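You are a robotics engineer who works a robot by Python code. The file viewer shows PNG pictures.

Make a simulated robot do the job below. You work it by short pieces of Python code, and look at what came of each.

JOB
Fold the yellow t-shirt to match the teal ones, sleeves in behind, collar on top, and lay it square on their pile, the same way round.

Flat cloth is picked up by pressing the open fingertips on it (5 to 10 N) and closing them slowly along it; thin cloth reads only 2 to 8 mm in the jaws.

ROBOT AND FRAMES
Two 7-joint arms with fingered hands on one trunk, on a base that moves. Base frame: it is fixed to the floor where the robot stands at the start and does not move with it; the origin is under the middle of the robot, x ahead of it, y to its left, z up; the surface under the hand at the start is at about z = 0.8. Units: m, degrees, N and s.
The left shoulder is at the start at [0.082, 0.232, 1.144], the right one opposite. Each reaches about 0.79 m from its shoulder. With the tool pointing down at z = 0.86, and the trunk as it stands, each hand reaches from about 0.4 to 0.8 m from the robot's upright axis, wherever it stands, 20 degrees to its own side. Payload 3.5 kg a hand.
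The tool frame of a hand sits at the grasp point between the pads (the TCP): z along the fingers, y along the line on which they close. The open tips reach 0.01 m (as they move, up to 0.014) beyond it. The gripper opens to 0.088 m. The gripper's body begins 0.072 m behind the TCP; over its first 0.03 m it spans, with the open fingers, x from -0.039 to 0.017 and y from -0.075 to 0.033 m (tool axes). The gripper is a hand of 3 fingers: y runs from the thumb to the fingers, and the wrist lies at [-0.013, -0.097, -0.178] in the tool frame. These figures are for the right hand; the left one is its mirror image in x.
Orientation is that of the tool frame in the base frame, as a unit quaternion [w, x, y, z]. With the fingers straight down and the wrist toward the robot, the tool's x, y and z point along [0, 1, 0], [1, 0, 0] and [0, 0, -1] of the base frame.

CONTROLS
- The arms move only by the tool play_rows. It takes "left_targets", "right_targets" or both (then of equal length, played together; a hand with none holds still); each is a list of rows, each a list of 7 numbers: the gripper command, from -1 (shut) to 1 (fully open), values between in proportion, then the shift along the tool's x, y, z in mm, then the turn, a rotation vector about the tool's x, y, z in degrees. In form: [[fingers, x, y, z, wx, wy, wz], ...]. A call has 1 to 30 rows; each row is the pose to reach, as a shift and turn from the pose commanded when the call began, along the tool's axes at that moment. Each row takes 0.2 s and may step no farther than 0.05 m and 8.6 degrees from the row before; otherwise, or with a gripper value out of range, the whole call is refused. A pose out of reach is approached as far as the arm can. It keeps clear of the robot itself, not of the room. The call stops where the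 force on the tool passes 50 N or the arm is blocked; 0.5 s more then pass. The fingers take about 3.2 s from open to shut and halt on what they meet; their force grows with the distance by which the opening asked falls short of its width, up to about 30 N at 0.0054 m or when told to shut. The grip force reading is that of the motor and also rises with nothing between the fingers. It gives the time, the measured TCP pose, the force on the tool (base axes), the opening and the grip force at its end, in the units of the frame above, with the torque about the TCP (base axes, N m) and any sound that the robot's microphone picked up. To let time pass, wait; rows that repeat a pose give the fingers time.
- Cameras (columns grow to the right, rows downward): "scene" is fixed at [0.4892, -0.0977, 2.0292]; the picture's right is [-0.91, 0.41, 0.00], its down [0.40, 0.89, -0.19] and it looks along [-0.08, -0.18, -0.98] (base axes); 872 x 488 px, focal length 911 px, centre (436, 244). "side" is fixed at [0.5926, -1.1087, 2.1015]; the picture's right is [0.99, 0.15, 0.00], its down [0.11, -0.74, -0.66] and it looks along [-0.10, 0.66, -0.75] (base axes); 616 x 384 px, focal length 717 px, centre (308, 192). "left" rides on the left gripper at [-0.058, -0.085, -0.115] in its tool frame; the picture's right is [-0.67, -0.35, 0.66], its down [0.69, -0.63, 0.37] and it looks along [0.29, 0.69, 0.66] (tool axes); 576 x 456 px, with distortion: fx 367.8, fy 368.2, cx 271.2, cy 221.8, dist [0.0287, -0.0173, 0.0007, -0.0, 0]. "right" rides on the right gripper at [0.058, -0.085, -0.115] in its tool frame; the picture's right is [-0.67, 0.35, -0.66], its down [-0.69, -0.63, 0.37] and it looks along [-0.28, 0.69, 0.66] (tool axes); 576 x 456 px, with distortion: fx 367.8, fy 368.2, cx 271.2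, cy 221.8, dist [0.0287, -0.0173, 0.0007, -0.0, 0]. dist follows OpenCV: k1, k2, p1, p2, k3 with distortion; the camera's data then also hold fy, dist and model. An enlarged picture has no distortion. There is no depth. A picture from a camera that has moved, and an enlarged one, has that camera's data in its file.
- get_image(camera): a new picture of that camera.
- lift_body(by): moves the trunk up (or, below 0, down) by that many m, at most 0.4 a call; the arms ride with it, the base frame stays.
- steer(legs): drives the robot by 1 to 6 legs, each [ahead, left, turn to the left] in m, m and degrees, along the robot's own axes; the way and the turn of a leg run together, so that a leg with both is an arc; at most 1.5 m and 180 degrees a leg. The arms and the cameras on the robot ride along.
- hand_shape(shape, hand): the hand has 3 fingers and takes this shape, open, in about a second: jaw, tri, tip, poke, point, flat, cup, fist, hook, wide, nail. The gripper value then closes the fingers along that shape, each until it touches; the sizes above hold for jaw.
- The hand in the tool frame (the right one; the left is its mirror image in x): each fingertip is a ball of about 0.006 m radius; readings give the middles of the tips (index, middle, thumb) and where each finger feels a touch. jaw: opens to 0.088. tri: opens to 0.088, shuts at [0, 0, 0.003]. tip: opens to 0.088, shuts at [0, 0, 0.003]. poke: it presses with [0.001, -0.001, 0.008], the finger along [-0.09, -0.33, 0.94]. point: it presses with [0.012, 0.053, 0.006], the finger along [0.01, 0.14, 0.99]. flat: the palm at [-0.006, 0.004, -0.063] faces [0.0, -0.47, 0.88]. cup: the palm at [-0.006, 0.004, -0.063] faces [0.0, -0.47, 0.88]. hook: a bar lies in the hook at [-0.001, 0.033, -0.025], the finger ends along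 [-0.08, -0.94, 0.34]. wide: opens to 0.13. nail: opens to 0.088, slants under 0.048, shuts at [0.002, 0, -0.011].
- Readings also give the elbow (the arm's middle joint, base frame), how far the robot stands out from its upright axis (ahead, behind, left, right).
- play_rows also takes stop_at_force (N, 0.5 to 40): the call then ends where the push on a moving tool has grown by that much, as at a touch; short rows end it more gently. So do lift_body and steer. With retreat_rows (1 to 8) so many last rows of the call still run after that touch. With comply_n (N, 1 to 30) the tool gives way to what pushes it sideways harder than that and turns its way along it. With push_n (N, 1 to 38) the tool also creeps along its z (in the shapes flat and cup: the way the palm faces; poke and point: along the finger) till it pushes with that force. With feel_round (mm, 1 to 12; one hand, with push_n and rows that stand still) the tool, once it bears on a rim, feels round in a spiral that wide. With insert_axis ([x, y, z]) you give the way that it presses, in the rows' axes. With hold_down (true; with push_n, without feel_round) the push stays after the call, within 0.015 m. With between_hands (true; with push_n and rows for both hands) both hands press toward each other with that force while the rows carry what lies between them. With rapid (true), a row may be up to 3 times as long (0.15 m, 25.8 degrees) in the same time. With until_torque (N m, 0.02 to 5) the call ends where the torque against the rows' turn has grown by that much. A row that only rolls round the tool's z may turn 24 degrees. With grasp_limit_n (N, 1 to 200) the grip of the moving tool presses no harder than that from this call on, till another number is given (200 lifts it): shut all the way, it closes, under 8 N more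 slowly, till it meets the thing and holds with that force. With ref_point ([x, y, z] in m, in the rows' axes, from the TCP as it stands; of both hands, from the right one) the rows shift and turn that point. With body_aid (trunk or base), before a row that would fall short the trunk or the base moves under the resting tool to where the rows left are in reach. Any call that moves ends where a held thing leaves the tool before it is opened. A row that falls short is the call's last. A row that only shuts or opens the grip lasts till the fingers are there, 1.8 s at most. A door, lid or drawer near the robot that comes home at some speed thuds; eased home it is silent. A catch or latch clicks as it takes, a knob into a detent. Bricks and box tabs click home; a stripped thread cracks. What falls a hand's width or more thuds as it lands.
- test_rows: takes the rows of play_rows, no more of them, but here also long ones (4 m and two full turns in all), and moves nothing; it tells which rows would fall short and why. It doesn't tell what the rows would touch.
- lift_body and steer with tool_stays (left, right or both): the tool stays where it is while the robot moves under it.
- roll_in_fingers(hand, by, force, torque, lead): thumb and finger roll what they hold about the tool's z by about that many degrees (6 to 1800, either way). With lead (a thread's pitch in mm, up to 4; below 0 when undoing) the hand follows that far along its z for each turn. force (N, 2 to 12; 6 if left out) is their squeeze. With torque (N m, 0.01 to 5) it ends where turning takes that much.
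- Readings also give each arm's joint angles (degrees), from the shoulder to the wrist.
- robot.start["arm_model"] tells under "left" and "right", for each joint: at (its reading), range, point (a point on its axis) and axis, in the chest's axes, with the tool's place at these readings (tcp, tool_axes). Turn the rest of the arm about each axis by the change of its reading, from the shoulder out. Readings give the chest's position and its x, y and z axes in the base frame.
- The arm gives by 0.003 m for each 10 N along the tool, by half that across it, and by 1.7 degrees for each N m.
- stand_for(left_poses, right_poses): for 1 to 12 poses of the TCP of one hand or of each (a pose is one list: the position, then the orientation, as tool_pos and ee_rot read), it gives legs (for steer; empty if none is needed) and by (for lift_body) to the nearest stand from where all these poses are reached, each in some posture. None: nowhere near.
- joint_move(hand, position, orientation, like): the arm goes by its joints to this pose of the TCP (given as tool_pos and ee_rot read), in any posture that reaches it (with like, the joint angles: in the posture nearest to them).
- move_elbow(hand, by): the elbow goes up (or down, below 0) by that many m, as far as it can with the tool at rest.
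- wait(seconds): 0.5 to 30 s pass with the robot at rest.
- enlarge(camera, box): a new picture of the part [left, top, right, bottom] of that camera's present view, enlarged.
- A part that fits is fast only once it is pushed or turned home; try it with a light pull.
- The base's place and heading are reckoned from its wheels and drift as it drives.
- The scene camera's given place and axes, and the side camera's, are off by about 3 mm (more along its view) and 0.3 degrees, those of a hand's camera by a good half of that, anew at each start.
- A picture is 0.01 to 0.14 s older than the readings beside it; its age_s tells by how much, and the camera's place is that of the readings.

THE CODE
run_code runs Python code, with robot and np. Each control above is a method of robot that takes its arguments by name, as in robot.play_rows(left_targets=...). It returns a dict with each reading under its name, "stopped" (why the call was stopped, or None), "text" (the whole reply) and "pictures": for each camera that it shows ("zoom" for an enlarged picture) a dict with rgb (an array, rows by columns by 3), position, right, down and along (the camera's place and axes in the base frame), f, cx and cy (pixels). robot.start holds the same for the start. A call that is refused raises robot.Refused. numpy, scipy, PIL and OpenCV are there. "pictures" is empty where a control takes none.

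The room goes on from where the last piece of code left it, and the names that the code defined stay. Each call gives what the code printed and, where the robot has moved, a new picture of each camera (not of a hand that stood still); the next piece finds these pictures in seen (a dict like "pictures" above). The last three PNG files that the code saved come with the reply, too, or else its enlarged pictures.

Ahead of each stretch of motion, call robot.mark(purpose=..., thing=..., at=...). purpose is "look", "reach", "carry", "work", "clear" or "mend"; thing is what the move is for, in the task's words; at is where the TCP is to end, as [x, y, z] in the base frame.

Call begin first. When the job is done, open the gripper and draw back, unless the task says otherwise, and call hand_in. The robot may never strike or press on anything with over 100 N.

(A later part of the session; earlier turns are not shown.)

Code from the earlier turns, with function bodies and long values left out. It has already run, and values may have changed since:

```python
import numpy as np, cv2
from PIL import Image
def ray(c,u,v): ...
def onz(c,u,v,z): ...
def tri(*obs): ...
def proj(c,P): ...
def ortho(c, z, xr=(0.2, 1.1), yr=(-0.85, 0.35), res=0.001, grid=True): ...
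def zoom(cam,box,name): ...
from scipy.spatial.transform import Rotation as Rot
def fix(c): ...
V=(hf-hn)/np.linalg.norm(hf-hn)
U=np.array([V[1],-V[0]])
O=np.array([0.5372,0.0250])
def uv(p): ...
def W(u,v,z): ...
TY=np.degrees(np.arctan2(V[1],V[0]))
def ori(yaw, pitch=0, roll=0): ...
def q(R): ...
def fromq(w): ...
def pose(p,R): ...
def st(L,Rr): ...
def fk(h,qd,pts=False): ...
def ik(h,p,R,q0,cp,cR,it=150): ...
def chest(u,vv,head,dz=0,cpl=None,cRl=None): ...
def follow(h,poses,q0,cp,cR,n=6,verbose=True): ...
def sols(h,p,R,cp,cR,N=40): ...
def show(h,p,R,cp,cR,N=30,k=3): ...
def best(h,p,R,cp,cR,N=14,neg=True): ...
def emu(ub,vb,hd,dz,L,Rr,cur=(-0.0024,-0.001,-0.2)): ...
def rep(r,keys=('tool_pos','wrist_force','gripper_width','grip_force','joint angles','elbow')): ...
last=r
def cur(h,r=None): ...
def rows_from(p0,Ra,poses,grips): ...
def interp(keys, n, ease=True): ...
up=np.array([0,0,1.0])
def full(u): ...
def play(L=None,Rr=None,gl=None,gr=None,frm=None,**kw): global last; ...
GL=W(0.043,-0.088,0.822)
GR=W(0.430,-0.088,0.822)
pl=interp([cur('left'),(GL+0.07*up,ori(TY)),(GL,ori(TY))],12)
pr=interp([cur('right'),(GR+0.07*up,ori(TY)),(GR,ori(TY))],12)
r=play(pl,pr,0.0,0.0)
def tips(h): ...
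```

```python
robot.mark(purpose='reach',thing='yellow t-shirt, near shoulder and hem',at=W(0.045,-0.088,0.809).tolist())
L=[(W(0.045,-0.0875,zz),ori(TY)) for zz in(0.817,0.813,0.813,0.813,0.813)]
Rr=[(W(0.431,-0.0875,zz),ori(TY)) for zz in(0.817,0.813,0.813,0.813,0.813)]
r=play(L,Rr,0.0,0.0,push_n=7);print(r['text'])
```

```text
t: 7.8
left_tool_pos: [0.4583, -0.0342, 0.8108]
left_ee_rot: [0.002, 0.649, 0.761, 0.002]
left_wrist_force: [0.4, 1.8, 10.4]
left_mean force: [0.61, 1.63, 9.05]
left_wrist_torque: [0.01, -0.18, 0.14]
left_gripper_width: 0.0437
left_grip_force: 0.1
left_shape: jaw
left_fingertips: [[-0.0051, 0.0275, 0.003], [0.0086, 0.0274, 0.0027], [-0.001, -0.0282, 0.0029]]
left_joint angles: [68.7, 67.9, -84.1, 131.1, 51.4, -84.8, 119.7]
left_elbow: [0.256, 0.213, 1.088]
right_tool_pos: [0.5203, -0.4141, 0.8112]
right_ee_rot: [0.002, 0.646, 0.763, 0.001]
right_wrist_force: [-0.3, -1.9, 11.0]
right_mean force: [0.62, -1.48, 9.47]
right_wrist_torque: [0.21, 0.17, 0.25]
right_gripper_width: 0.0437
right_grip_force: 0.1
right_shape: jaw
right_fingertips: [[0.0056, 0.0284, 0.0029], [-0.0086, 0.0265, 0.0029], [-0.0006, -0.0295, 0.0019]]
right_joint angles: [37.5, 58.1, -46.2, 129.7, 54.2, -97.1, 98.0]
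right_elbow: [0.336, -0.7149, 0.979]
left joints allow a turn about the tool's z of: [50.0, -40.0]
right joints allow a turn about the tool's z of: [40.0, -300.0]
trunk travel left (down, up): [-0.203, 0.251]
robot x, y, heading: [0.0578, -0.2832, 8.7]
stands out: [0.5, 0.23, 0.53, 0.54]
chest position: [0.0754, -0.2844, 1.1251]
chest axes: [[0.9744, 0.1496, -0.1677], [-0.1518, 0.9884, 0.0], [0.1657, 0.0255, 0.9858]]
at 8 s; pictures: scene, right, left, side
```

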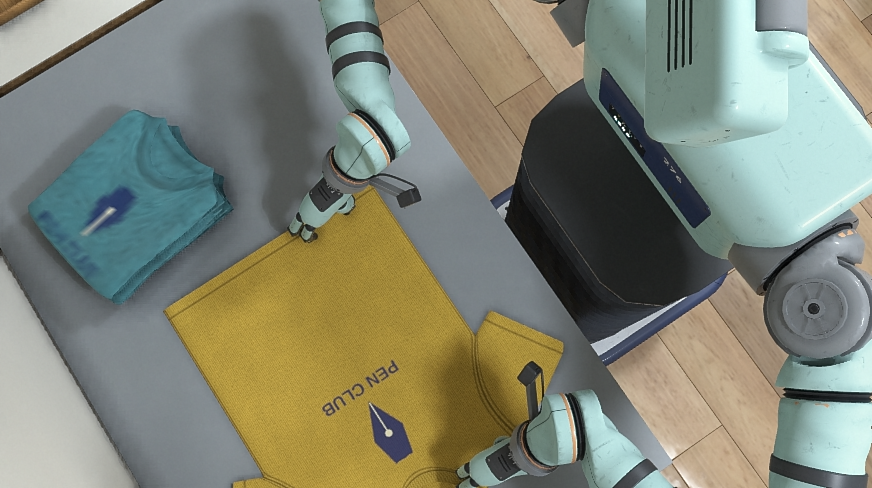

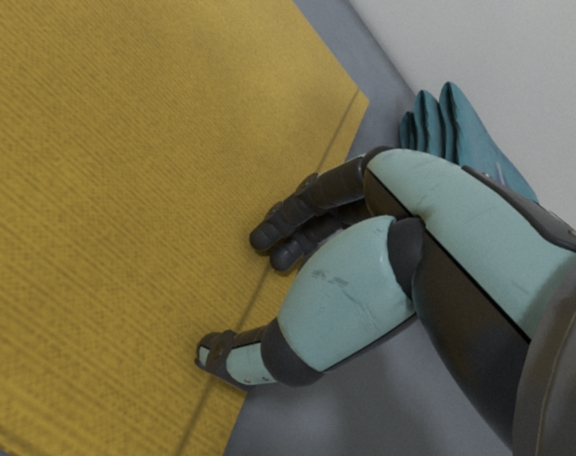

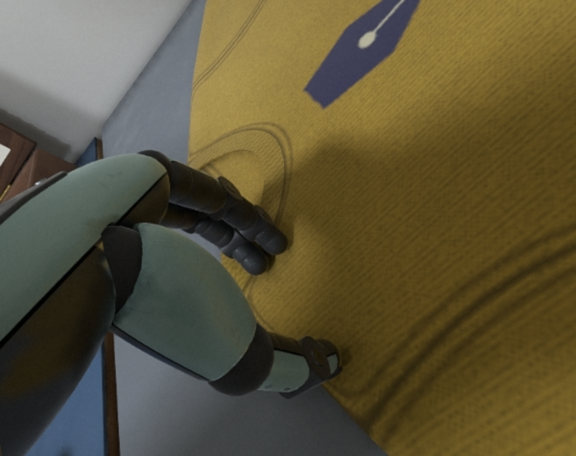

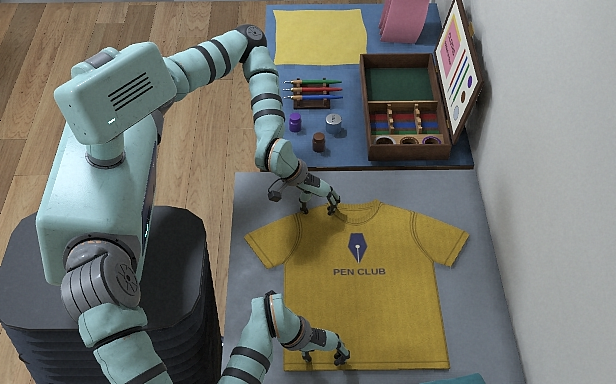

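```python
robot.mark(purpose='reach',thing='yellow t-shirt, pinch at shoulder and hem',at=last['left_tool_pos'])
gs=list(np.linspace(0,-1,11)[1:])+[-1,-1,-1]
rows=[[float(g),0,0,0,0,0,0] for g in gs]
r=robot.play_rows(left_targets=rows,right_targets=rows,push_n=7);last={**last,**r};print(r['text'])
```

```text
t: 13.8
left_tool_pos: [0.458, -0.0349, 0.8101]
left_ee_rot: [0.002, 0.649, 0.761, 0.001]
left_wrist_force: [0.8, -1.7, 7.5]
left_mean force: [0.03, 0.55, 6.74]
left_wrist_torque: [-0.01, -0.15, -0.01]
left_gripper_width: 0.0053
left_grip_force: 30.6
left_shape: jaw
left_fingertips: [[-0.0046, 0.0076, 0.0021], [0.0085, 0.0068, 0.0029], [-0.0013, -0.0056, 0.0014]]
left_joint angles: [68.4, 67.9, -83.9, 131.2, 51.3, -84.8, 119.7]
left_elbow: [0.256, 0.213, 1.086]
right_tool_pos: [0.5203, -0.4148, 0.8106]
right_ee_rot: [0.002, 0.647, 0.763, 0.001]
right_wrist_force: [1.7, -1.0, 8.3]
right_mean force: [0.93, -0.73, 6.75]
right_wrist_torque: [-0.1, -0.04, -0.05]
right_gripper_width: 0.0042
right_grip_force: 29.8
right_shape: jaw
right_fingertips: [[0.0059, 0.0078, 0.0017], [-0.0077, 0.005, 0.002], [0.0016, -0.0016, 0.0003]]
right_joint angles: [37.3, 58.1, -46.1, 129.7, 54.1, -97.1, 98.1]
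right_elbow: [0.335, -0.716, 0.978]
left joints allow a turn about the tool's z of: [50.0, -40.0]
right joints allow a turn about the tool's z of: [40.0, -300.0]
trunk travel left (down, up): [-0.203, 0.251]
robot x, y, heading: [0.0578, -0.2833, 8.7]
stands out: [0.48, 0.23, 0.53, 0.54]
chest position: [0.0759, -0.2849, 1.125]
chest axes: [[0.9743, 0.1497, -0.1681], [-0.1517, 0.9884, 0.0004], [0.1662, 0.0251, 0.9858]]
at 14 s; pictures: scene, right, left, side
```

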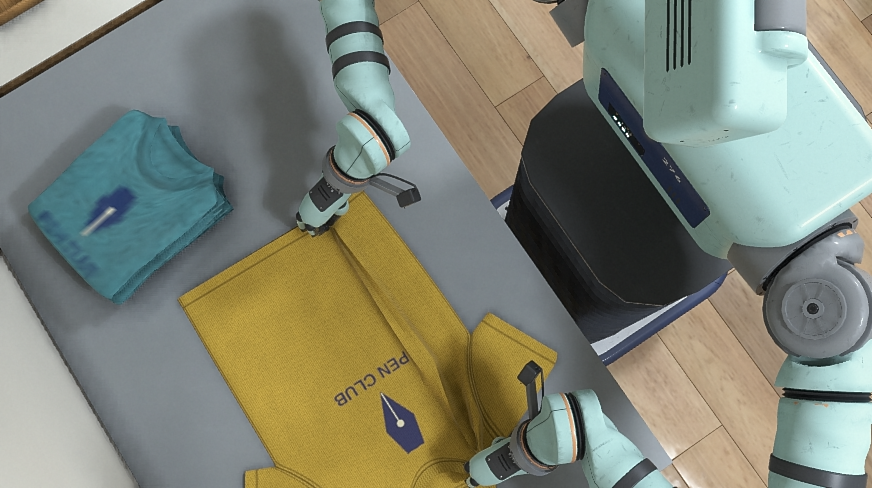

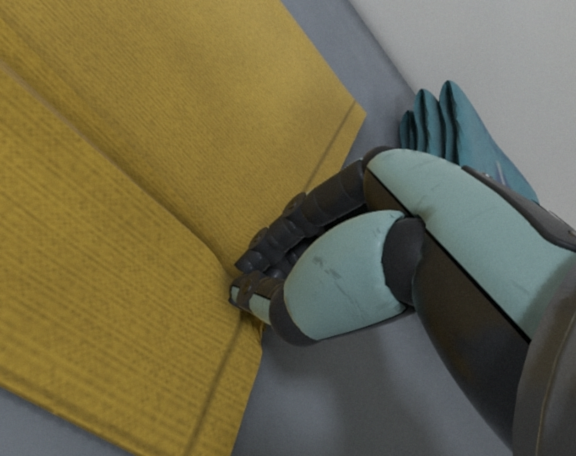

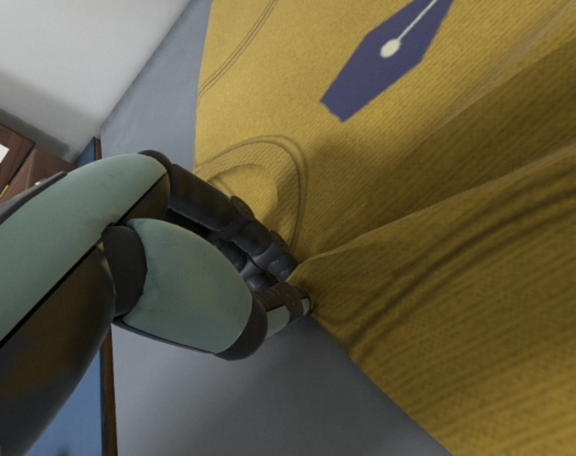

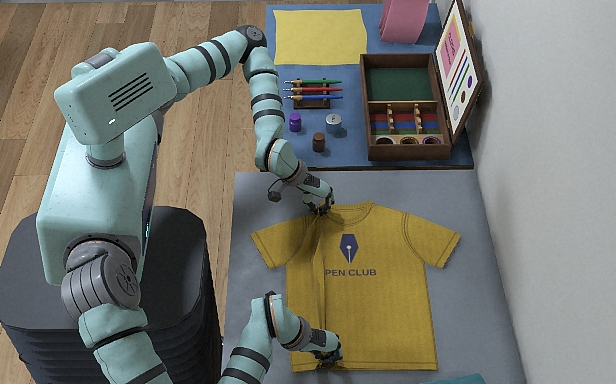

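```python
za=zoom('side',[270,310,400,384],'a.png')
zb2=zoom('right',[170,210,330,380],'b.png')
s=fix(seen['scene'])
def ortho_uv(c,z,ur=(-0.12,0.55),vr=(-0.32,0.34),res=0.0007,step=0.05):
    us=np.arange(ur[0],ur[1],res);vs=np.arange(vr[1],vr[0],-res)
    Vv,Uu=np.meshgrid(vs,us,indexing='ij')
    P=np.concatenate([O+Uu[...,None]*U+Vv[...,None]*V,np.full(Uu.shape+(1,),z)],-1)
    m=proj(fix(c),P).astype(np.float32)
    im=cv2.remap(np.ascontiguousarray(c['rgb']),m[...,0]-0.5,m[...,1]-0.5,cv2.INTER_CUBIC);ov=im.copy()
    for x in np.arange(np.ceil(vr[0]/step)*step,vr[1],step):
        r=int(round((vr[1]-x)/res));cv2.line(ov,(0,r),(im.shape[1],r),(255,255,255),1);cv2.putText(im,'%.2f'%x,(2,r-2),0,0.4,(255,0,0),1);cv2.putText(ov,'%.2f'%x,(2,r-2),0,0.4,(255,0,0),1)
    for y in np.arange(np.ceil(ur[0]/step)*step,ur[1],step):
        cc=int(round((y-ur[0])/res));cv2.line(ov,(cc,0),(cc,im.shape[0]),(255,255,255),1);cv2.putText(im,'%.2f'%y,(cc+2,12),0,0.4,(255,0,0),1);cv2.putText(ov,'%.2f'%y,(cc+2,12),0,0.4,(255,0,0),1)
    return cv2.addWeighted(im,0.65,ov,0.35,0)
Image.fromarray(ortho_uv(seen['scene'],0.803)).save('c.png')
```

```text
at 14 s; pictures: a.png, b.png, c.png
```

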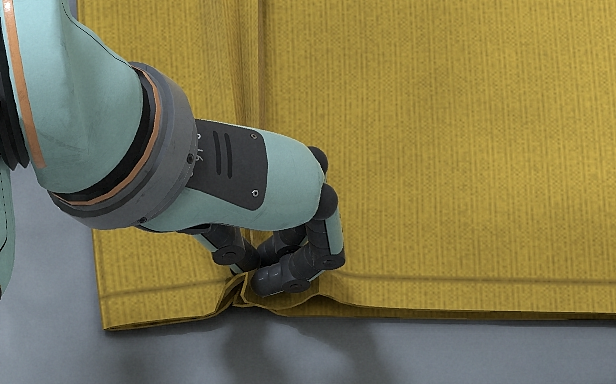

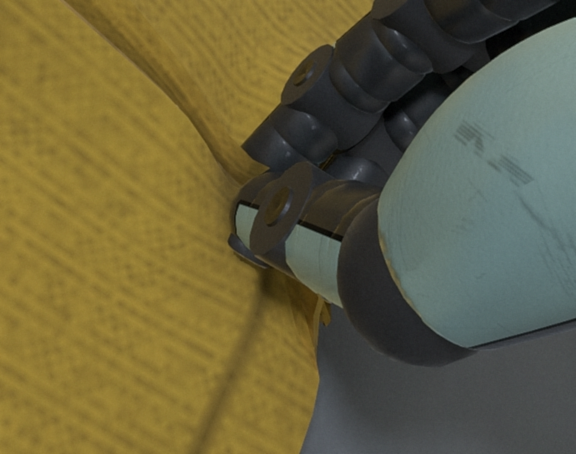

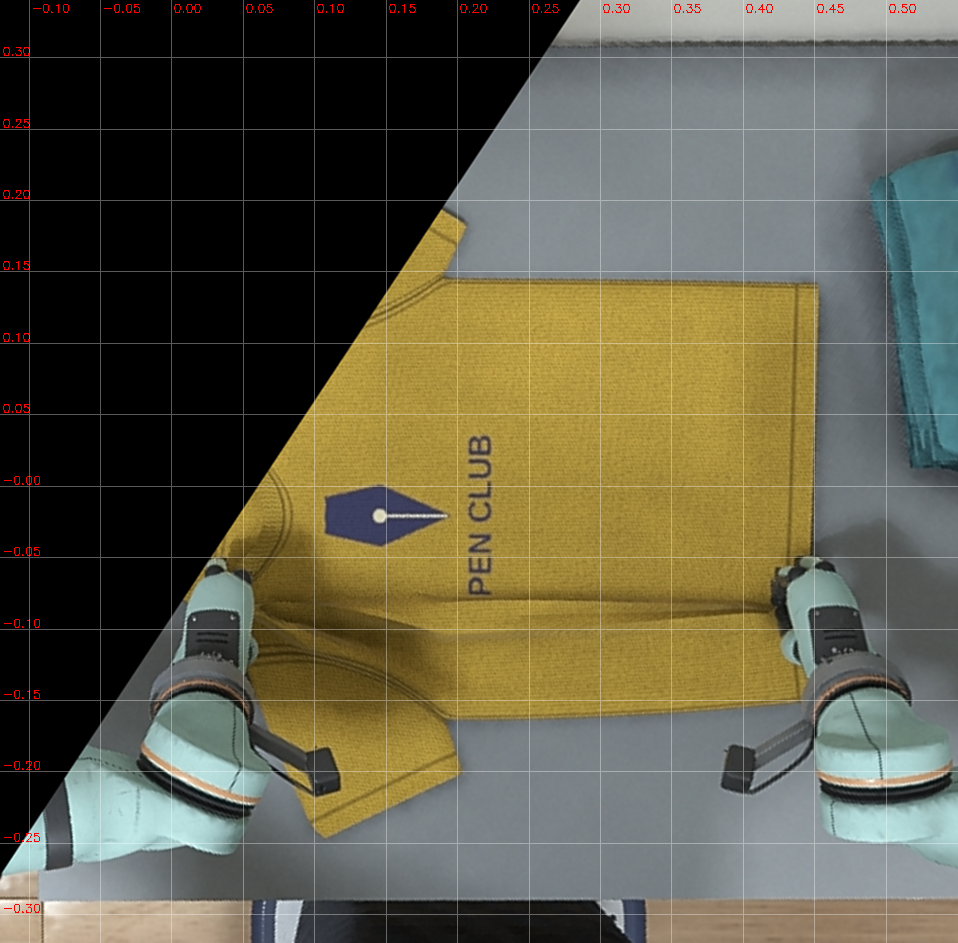

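```python
def st2(h,p,R):
    return robot.stand_for(**{h+'_poses':[pose(p,R)]})['text'].replace('\n',' ').replace('legs: ','').replace('by: ','')
for th in(0,20,35):
  for uc,vc in[(0.225,0.0),(0.225,-0.05),(0.27,-0.03),(0.18,-0.03)]:
    d=Rot.from_euler('z',TY+th,degrees=True).apply([1,0,0]);c2=W(uc,vc,0.812)
    print(th,uc,vc,'L',st2('left',c2+0.062*d,ori(TY+th-90,0,-12)),'| R12',st2('right',c2-0.062*d,ori(TY+th-90,0,12)),'| R0',st2('right',c2-0.062*d,ori(TY+th-90,0,0)))
```

```text
0 0.225 0.0 L [[0.075, 0.0, 0.0]] -0.1 | R12 [] -0.1 | R0 [] -0.2
0 0.225 -0.05 L [[0.075, 0.0, 0.0]] 0.0 | R12 [] 0.0 | R0 [] -0.1
0 0.27 -0.03 L [[0.075, 0.0, 0.0]] -0.1 | R12 [] 0.0 | R0 [] -0.1
0 0.18 -0.03 L [] -0.2 | R12 [] -0.1 | R0 [[0.075, 0.0, 0.0]] -0.1
20 0.225 0.0 L [] -0.2 | R12 [] -0.1 | R0 [] -0.1
20 0.225 -0.05 L [] -0.1 | R12 [] -0.1 | R0 [] 0.0
20 0.27 -0.03 L [] -0.1 | R12 [] -0.1 | R0 [] -0.1
20 0.18 -0.03 L [] -0.1 | R12 [] -0.1 | R0 [] -0.1
35 0.225 0.0 L [] -0.1 | R12 [] 0.0 | R0 [] -0.1
35 0.225 -0.05 L [] 0.0 | R12 [] 0.0 | R0 [] -0.1
35 0.27 -0.03 L [] -0.1 | R12 [] 0.0 | R0 [] -0.1
35 0.18 -0.03 L [] 0.0 | R12 [] 0.0 | R0 [] -0.1
at 14 s; pictures: scene, side
```

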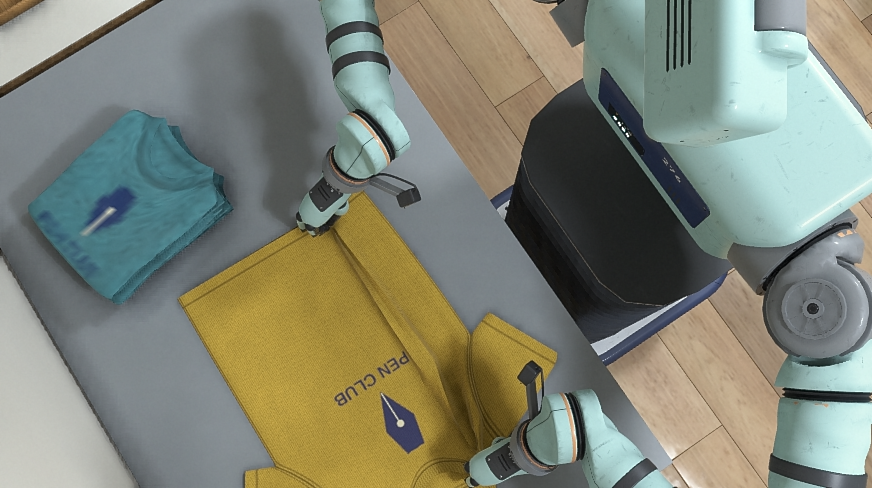

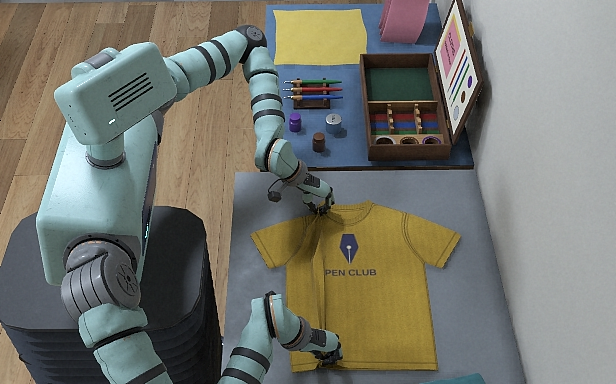

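```python
def frame(th,uc,vc):
    d=Rot.from_euler('z',TY+th,degrees=True).apply([1,0,0]);e=np.array([d[1],-d[0],0]);return W(uc,vc,0),e,d
print(np.linalg.norm(cur('left')[0]-cur('right')[0]))
def pair(F,th,s,zz,pitch,sep=0.387):
    c,e,d=F;m=c+0.0145*e+s*d+zz*up
    return (m-sep/2*e,ori(TY+th,pitch)),(m+sep/2*e,ori(TY+th,pitch))
for th,uc,vc in[(20,0.225,-0.02),(25,0.225,0.0),(25,0.2,0.0),(30,0.2,0.01)]:
    F=frame(th,uc,vc);F0=frame(0,0.225,0)
    ks=[pair(F0,0,-0.088,0.9,0),pair(F,th,-0.13,1.16,0),pair(F,th,-0.11,1.135,0),pair(F,th,0.087,0.965,5),pair(F,th,-0.064,0.816,22),pair(F,th,-0.09,0.87,22)]
    r=robot.test_rows(left_targets=rows_from(*cur('left'),[k[0] for k in ks],-1),right_targets=rows_from(*cur('right'),[k[1] for k in ks],-1))
    print(th,uc,vc,r['text'].split('left fingertips')[0]);print([ (uv(k[0][0]).round(2).tolist(),uv(k[1][0]).round(2).tolist()) for k in ks[1:5]])
```

```text
0.3849747394310437
20 0.225 -0.02 left hand would fall short: row 2, 6 (row 2: joint 4, 6 at its end (1 is at the shoulder); short by 0.193 m and 13.0 degrees; another posture of the arm reaches the last pose; with body_aid the robot looks for a place from which the rows are in reach)

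[([0.1, -0.2], [0.46, -0.07]), ([0.09, -0.18], [0.46, -0.05]), ([0.03, 0.0], [0.39, 0.13]), ([0.08, -0.14], [0.44, -0.01])]
25 0.225 0.0 left hand would fall short: row 5 (row 5: joint 6, 7 at its end (1 is at the shoulder); short by 0.043 m and 3.0 degrees; another posture of the arm reaches the last pose; with body_aid the robot looks for a place from which the rows are in reach)

[([0.12, -0.19], [0.47, -0.03]), ([0.11, -0.18], [0.46, -0.01]), ([0.03, 0.0], [0.38, 0.17]), ([0.09, -0.13], [0.44, 0.03])]
25 0.2 0.0 every row is in reach

[([0.09, -0.19], [0.44, -0.03]), ([0.08, -0.18], [0.44, -0.01]), ([0.0, 0.0], [0.35, 0.17]), ([0.06, -0.13], [0.42, 0.03])]
30 0.2 0.01 left hand would fall short: row 5, 6 (row 5: joint 6, 7 at its end (1 is at the shoulder); short by 0.085 m and 6.0 degrees; another posture of the arm reaches the last pose; with body_aid the robot looks for a place from which the rows are in reach)

[([0.11, -0.19], [0.45, 0.0]), ([0.1, -0.17], [0.44, 0.02]), ([0.0, -0.0], [0.34, 0.19]), ([0.08, -0.13], [0.41, 0.06])]
at 14 s; pictures: scene, side
```

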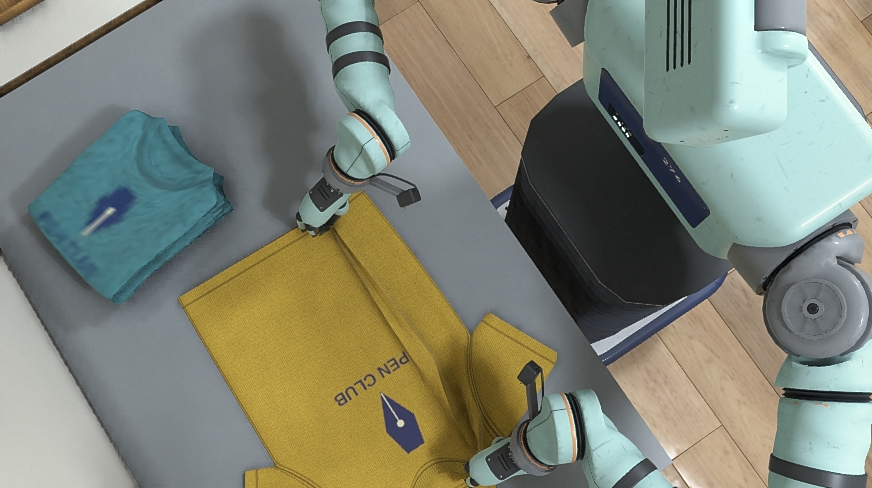

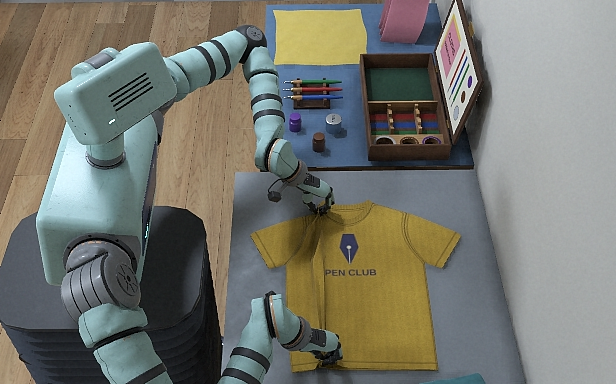

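```python
for th,uc,vc in[(15,0.2,-0.02),(18,0.2,-0.01),(20,0.19,-0.01),(20,0.19,0.0)]:
    F=frame(th,uc,vc);F0=frame(0,0.225,0)
    ks=[pair(F0,0,-0.088,0.9,0),pair(F,th,-0.14,1.17,0),pair(F,th,-0.11,1.135,0),pair(F,th,0.1,0.965,5),pair(F,th,-0.08,0.816,25),pair(F,th,-0.11,0.88,25)]
    r=robot.test_rows(left_targets=rows_from(*cur('left'),[k[0] for k in ks],-1),right_targets=rows_from(*cur('right'),[k[1] for k in ks],-1))
    c,e,d=F;c2=c+0.812*up
    print(th,uc,vc,r['text'].split('left fingertips')[0].strip(),'| L',st2('left',c2+0.062*d,ori(TY+th-90,0,-12)),'| R12',st2('right',c2-0.062*d,ori(TY+th-90,0,12)))
```

```text
15 0.2 -0.02 left hand would fall short: row 2, 6 (row 2: joint 4, 6 at its end (1 is at the shoulder); short by 0.202 m and 10.0 degrees; the last pose is in reach with the trunk moved by 0.05 m; with body_aid the robot looks for a place from which the rows are in reach) | L [] -0.1 | R12 [] 0.0
18 0.2 -0.01 left hand would fall short: row 2, 6 (row 2: joint 4, 6 at its end (1 is at the shoulder); short by 0.195 m and 12.0 degrees; the last pose is in reach with the trunk moved by 0.05 m; with body_aid the robot looks for a place from which the rows are in reach) | L [] -0.1 | R12 [] -0.1
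20 0.19 -0.01 left hand would fall short: row 2, 6 (row 2: joint 4, 6 at its end (1 is at the shoulder); short by 0.206 m and 14.0 degrees; the last pose is in reach with the trunk moved by 0.05 m; with body_aid the robot looks for a place from which the rows are in reach) | L [] -0.1 | R12 [] -0.1
20 0.19 0.0 left hand would fall short: row 2, 6 (row 2: joint 4, 6 at its end (1 is at the shoulder); short by 0.182 m and 12.0 degrees; the last pose is in reach with the trunk moved by 0.05 m; with body_aid the robot looks for a place from which the rows are in reach) | L [[0.075, 0.0, 0.0]] 0.0 | R12 [] -0.1
at 14 s; pictures: scene, side
```

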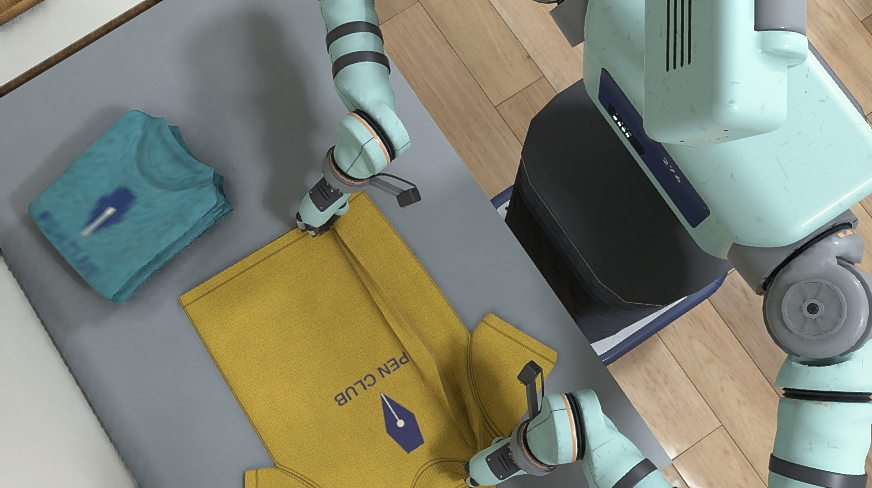

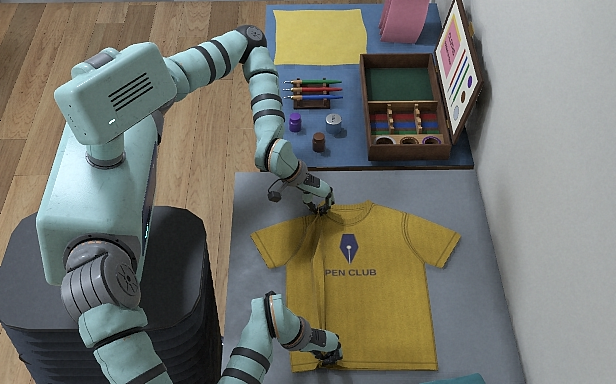

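```python
for th,uc,vc in[(15,0.2,0.0),(18,0.2,0.01),(20,0.19,0.015),(15,0.19,-0.01)]:
    F=frame(th,uc,vc);F0=frame(0,0.225,0)
    ks=[pair(F0,0,-0.08,0.9,0),pair(F,th,-0.10,1.1,0),pair(F,th,-0.12,1.16,0),pair(F,th,-0.10,1.13,0),pair(F,th,0.1,0.965,5),pair(F,th,-0.072,0.816,22),pair(F,th,-0.09,0.87,22)]
    r=robot.test_rows(left_targets=rows_from(*cur('left'),[k[0] for k in ks],-1),right_targets=rows_from(*cur('right'),[k[1] for k in ks],-1))
    c,e,d=F;c2=c+0.812*up
    print(th,uc,vc,r['text'].split('left fingertips')[0].strip(),'| L',st2('left',c2+0.062*d,ori(TY+th-90,0,-12)),'| R12',st2('right',c2-0.062*d,ori(TY+th-90,0,12)))
    cp=np.array(last['chest position']);cR=np.array(last['chest axes']).T
    for dz in(0,-0.1):
        l=best('left',c2+0.062*d,ori(TY+th-90,0,-12),cp+dz*up,cR,N=20);rr=best('right',c2-0.062*d,ori(TY+th-90,0,12),cp+dz*up,cR,N=40)
        print('    dz',dz,None if l is None else l[0].round(0),None if rr is None else rr[0].round(0))
```

```text
15 0.2 0.0 left hand would fall short: row 7 (row 7: joint 4 at its end (1 is at the shoulder); short by 0.017 m and 0.0 degrees; the last pose is in reach with the trunk moved by 0.05 m; with body_aid the robot looks for a place from which the rows are in reach) | L [] -0.2 | R12 [] -0.1
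    dz 0 [ 69.  25. -45.  51. 115. -83. -22.] [  86.   11.  -85.   82.  114. -144. -136.]
    dz -0.1 [ 73.  27. -34.  60. 115. -99.  -5.] [ 152.   -8. -143.   88.  158.  -64.  170.]
18 0.2 0.01 left hand would fall short: row 7 (row 7: joint 4 at its end (1 is at the shoulder); short by 0.006 m and 0.0 degrees; another posture of the arm reaches the last pose; with body_aid the robot looks for a place from which the rows are in reach) | L [] -0.2 | R12 [] -0.1
    dz 0 [ 69.  25. -44.  50. 114. -82. -21.] [ 108.    9. -111.   82.  115. -104. -155.]
    dz -0.1 [ 74.  30. -39.  59. 117. -93.  -6.] [ 121.   15. -108.   89.  127. -108. -157.]
20 0.19 0.015 every row is in reach | L [] -0.2 | R12 [] -0.1
    dz 0 [ 68.  26. -41.  50. 111. -83. -20.] None
    dz -0.1 [  70.   24.  -24.   60.  108. -104.   -2.] [ 110.   17.  -95.   87.  124. -126. -150.]
15 0.19 -0.01 left hand would fall short: row 7 (row 7: joint 4 at its end (1 is at the shoulder); short by 0.026 m and 0.0 degrees; the last pose is in reach with the trunk moved by 0.05 m; with body_aid the robot looks for a place from which the rows are in reach) | L [[0.075, 0.0, 0.0]] 0.0 | R12 [] -0.1
    dz 0 [ 62.  21. -27.  57. 103. -96. -16.] [ 122.   -2. -126.   81.  128.  -85. -160.]
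    dz -0.1 [  68.   24.  -24.   65.  111. -108.   -0.] [ 154.  -10. -142.   88.  161.  -64.  170.]
at 14 s; pictures: scene, side
```

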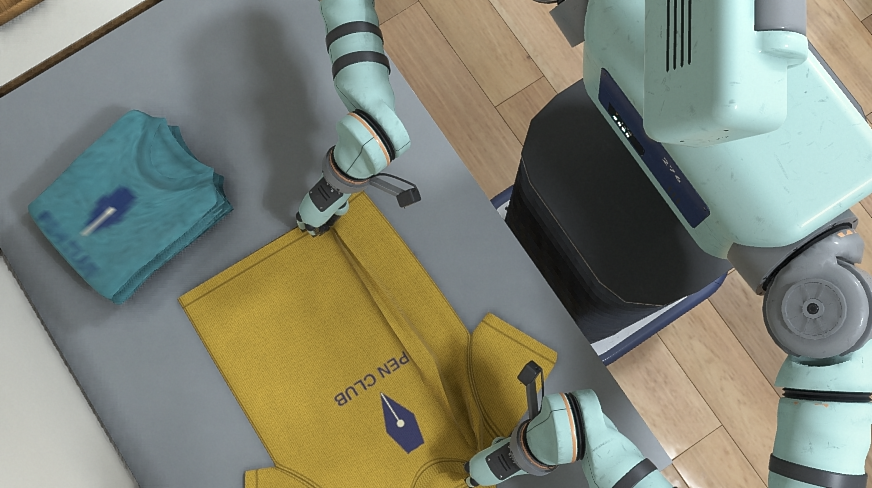

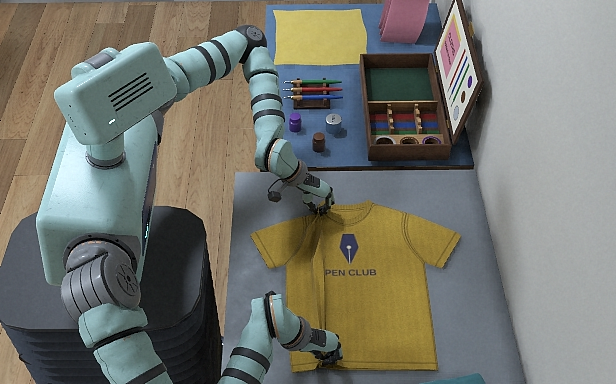

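```python
TH=20;F=frame(TH,0.19,0.015)
def blend(a,s,zz,pitch=0,sep=0.387):
    # a: 0 = the shirt's first frame, 1 = the strip's frame
    th=TH*a;return pair(frame(th,0.225+(0.19-0.225)*a,0.015*a),th,s,zz,pitch,sep)
ks=[blend(0,-0.087,0.825),blend(0,-0.084,0.85),blend(0.05,-0.08,0.88),blend(0.15,-0.078,0.91),blend(0.25,-0.078,0.935),blend(0.3,-0.078,0.95)]
robot.mark(purpose='work',thing='yellow t-shirt: lift to fold the sides behind',at=ks[-1][0][0].tolist())
r=play([k[0] for k in ks],[k[1] for k in ks],-1,-1);rep(r)
```

```text
t 16.3 stopped None
left uv [ 0.0434 -0.0911] {'tool_pos': [0.4543, -0.0325, 0.947], 'wrist_force': [-0.3, 1.6, -0.5], 'gripper_width': 0.0036, 'grip_force': 30.0, 'joint angles': [88.3, 76.8, -76.8, 140.3, 83.7, -97.9, 125.7], 'elbow': [0.249, 0.217, 1.177]}
right uv [ 0.4287 -0.0519] {'tool_pos': [0.5549, -0.4065, 0.9465], 'wrist_force': [-0.8, 1.1, -0.5], 'gripper_width': 0.0013, 'grip_force': 30.1, 'joint angles': [55.6, 64.6, -36.7, 129.8, 84.6, -105.7, 94.0], 'elbow': [0.383, -0.712, 1.056]}
at 16 s; pictures: scene, right, left, side
```

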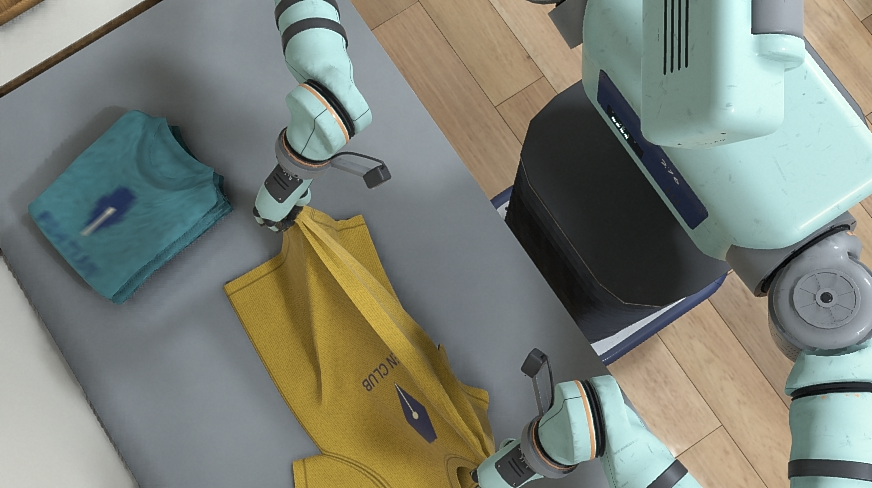

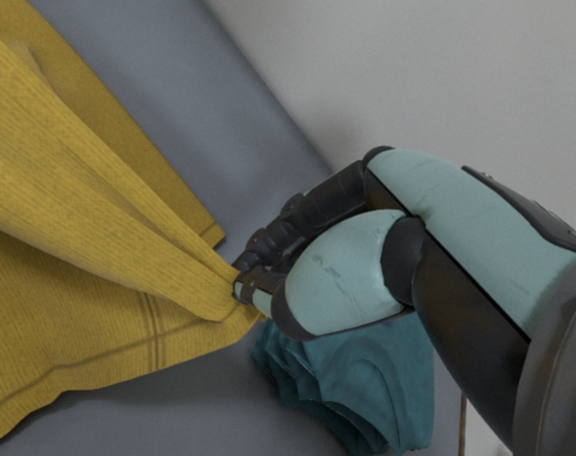

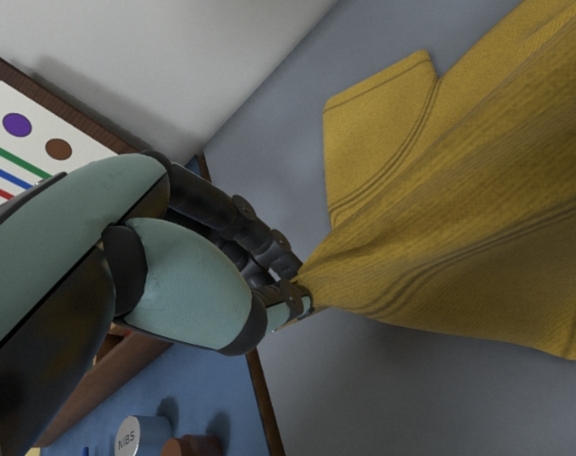

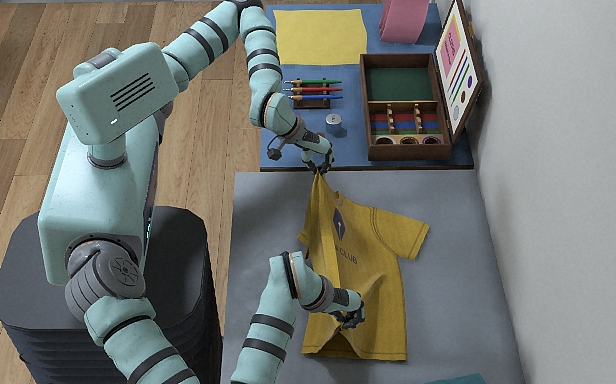

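```python
za=zoom('side',[270,240,440,384],'a.png')
zb2=zoom('scene',[200,170,480,400],'b.png')
zc2=zoom('side',[270,140,450,280],'c.png')
print(last['text'])
```

```text
t: 16.3
left_tool_pos: [0.4543, -0.0325, 0.947]
left_ee_rot: [0.0, 0.606, 0.795, -0.001]
left_wrist_force: [-0.3, 1.6, -0.5]
left_wrist_torque: [-0.32, -0.18, -0.19]
left_gripper_width: 0.0036
left_grip_force: 30.0
left_shape: jaw
left_fingertips: [[-0.0065, 0.0085, 0.0033], [0.0085, 0.0068, 0.0021], [-0.0022, -0.0046, 0.0007]]
left_joint angles: [88.3, 76.8, -76.8, 140.3, 83.7, -97.9, 125.7]
left_elbow: [0.249, 0.217, 1.177]
right_tool_pos: [0.5549, -0.4065, 0.9465]
right_ee_rot: [0.0, 0.607, 0.795, -0.001]
right_wrist_force: [-0.8, 1.1, -0.5]
right_wrist_torque: [-0.22, -0.01, -0.15]
right_gripper_width: 0.0013
right_grip_force: 30.1
right_shape: jaw
right_fingertips: [[0.0052, 0.0073, 0.0033], [-0.0096, 0.0037, 0.0002], [0.0016, 0.0016, -0.001]]
right_joint angles: [55.6, 64.6, -36.7, 129.8, 84.6, -105.7, 94.0]
right_elbow: [0.383, -0.712, 1.056]
left joints allow a turn about the tool's z of: [150.0, -30.0]
right joints allow a turn about the tool's z of: [50.0, -130.0]
trunk travel left (down, up): [-0.203, 0.251]
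robot x, y, heading: [0.0578, -0.2832, 8.7]
stands out: [0.52, 0.23, 0.54, 0.54]
chest position: [0.078, -0.284, 1.1245]
chest axes: [[0.9739, 0.1496, -0.1706], [-0.1518, 0.9884, 0.0], [0.1686, 0.0259, 0.9853]]
at 17 s; pictures: a.png, b.png, c.png
```

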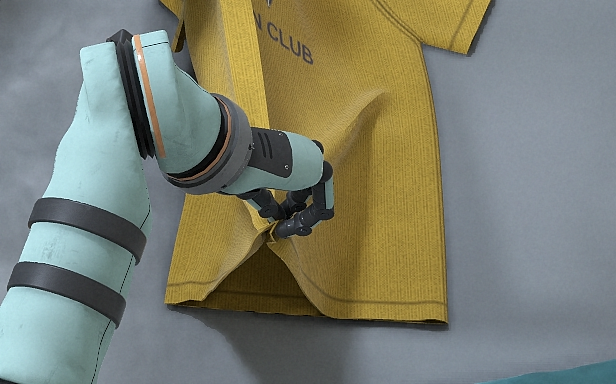

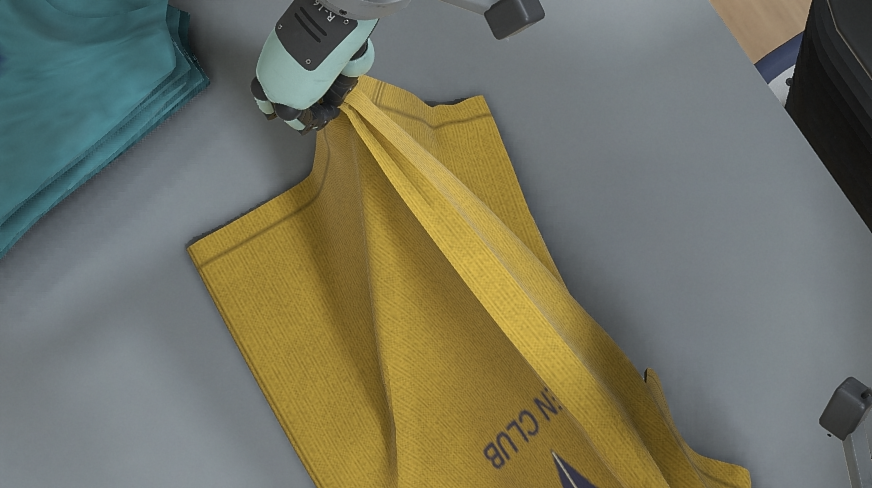

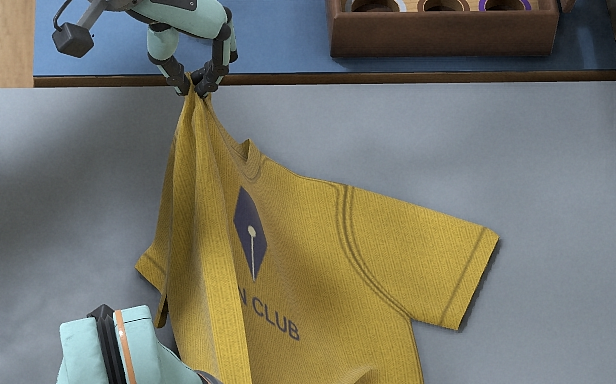

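```python
def play2(keys,n,g=-1,ease=True,test=True,**kw):
    L=interp([cur('left')]+[k[0] for k in keys],n,ease);Rr=interp([cur('right')]+[k[1] for k in keys],n,ease)
    return playp(list(zip(L,Rr)),g,test,**kw)
def playp(ps,g=-1,test=True,**kw):
    L=[p[0] for p in ps];Rr=[p[1] for p in ps]
    if test:
        t=robot.test_rows(left_targets=rows_from(*cur('left'),L,g),right_targets=rows_from(*cur('right'),Rr,g))['text']
        if not t.startswith('every row'): print(t); return None
    r=play(L,Rr,g,g,**kw);rep(r);return r
def sm(n):
    t=np.linspace(0,1,n+1)[1:];return 0.35*t+0.65*(0.5-0.5*np.cos(np.pi*t))
ps=[blend(0.3+0.7*t,-0.078-0.042*t**2,0.95+0.21*t) for t in sm(13)]
robot.mark(purpose='work',thing='yellow t-shirt: let it hang from the fold line',at=ps[-1][0][0].tolist())
r=playp(ps)
```

```text
t 20.7 stopped None
left uv [ 0.0629 -0.1589] {'tool_pos': [0.3905, -0.0626, 1.1594], 'wrist_force': [-0.1, 1.0, -2.1], 'gripper_width': 0.0036, 'grip_force': 30.1, 'joint angles': [134.1, 78.5, -76.4, 134.8, 143.2, -123.4, 146.0], 'elbow': [0.212, 0.175, 1.319]}
right uv [ 0.4267 -0.0263] {'tool_pos': [0.5798, -0.4004, 1.1599], 'wrist_force': [-1.0, -1.2, -0.7], 'gripper_width': 0.0013, 'grip_force': 29.7, 'joint angles': [86.7, 67.4, -31.9, 108.7, 121.9, -117.2, 77.5], 'elbow': [0.416, -0.68, 1.177]}
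at 21 s; pictures: scene, right, left, side
```

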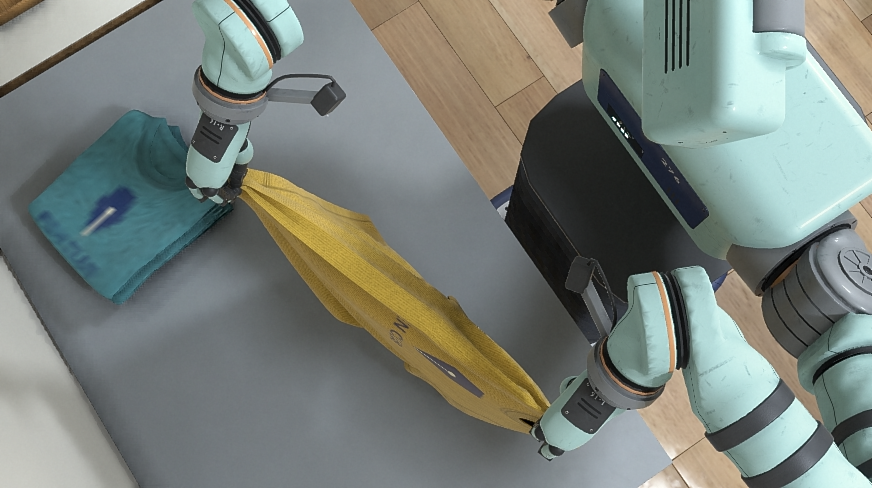

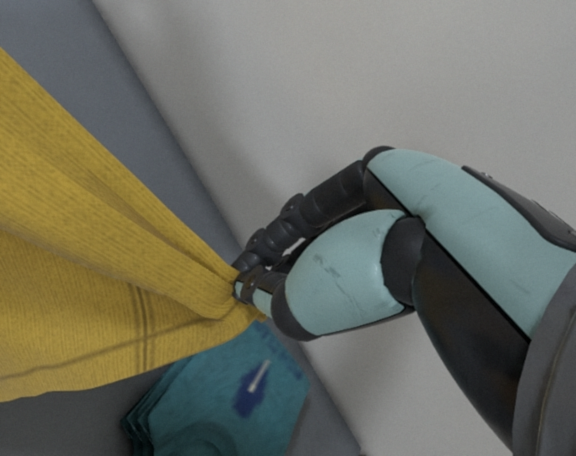

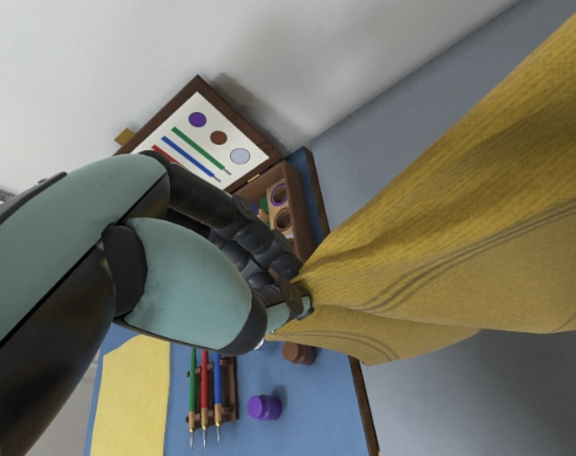

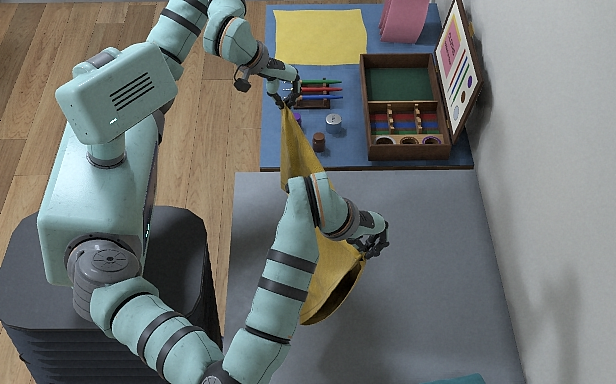

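```python
za=zoom('side',[260,190,420,350],'a.png')
zb2=fix(zoom('scene',[200,140,600,460],'b.png'))
zc2=zoom('side',[250,80,370,200],'c.png')
```

```text
at 21 s; pictures: a.png, b.png, c.png
```

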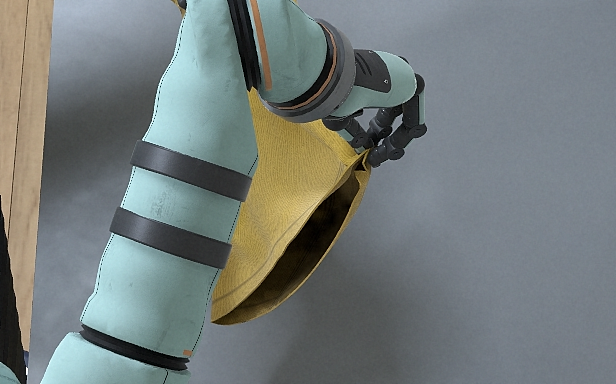

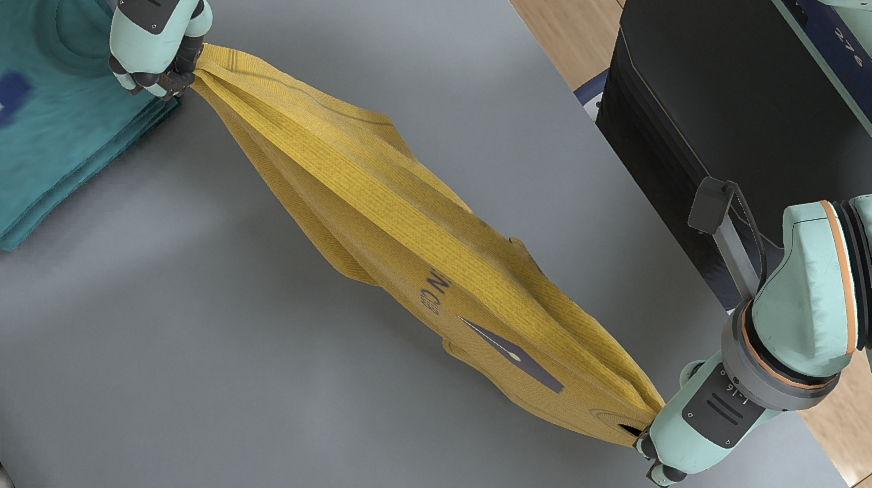

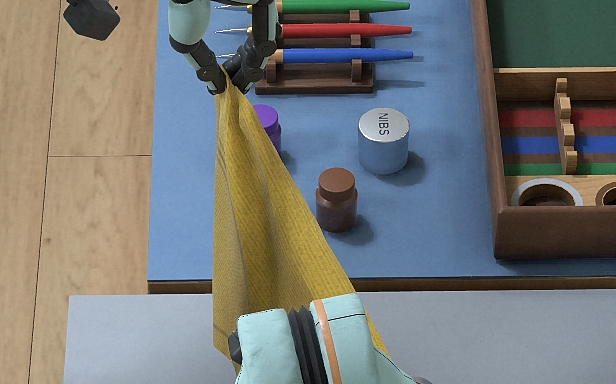

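```python
from scipy.interpolate import PchipInterpolator as PC
def path_sz(pts,n,ease=True):
    pts=np.array(pts,float);d=np.r_[0,np.cumsum(np.linalg.norm(np.diff(pts[:,:2],axis=0),axis=1))];f=PC(d/d[-1],pts)
    return f(sm(n) if ease else np.linspace(0,1,n+1)[1:])
pts=path_sz([(-0.12,1.16,0),(-0.10,1.143,0),(-0.06,1.115,0),(0.02,1.042,0),(0.098,0.968,0)],18)
ps=[pair(F,TH,s,zz,p) for s,zz,p in pts]
robot.mark(purpose='work',thing='yellow t-shirt: lay the far sleeve and side down',at=ps[-1][0][0].tolist())
r=playp(ps)
```

```text
t 25.4 stopped None
left uv [-0.0131  0.0456] {'tool_pos': [0.5801, 0.0453, 0.9678], 'wrist_force': [-0.1, -0.3, -1.6], 'gripper_width': 0.0036, 'grip_force': 30.0, 'joint angles': [89.1, 71.0, -74.3, 108.8, 87.1, -93.8, 111.7], 'elbow': [0.274, 0.201, 1.172]}
right uv [0.3503 0.1792] {'tool_pos': [0.7704, -0.2919, 0.9687], 'wrist_force': [0.3, -1.3, -0.1], 'gripper_width': 0.0, 'grip_force': 29.8, 'joint angles': [80.5, 30.5, -36.5, 59.1, 76.3, -85.1, 38.0], 'elbow': [0.467, -0.521, 1.074]}
at 25 s; pictures: scene, right, left, side
```

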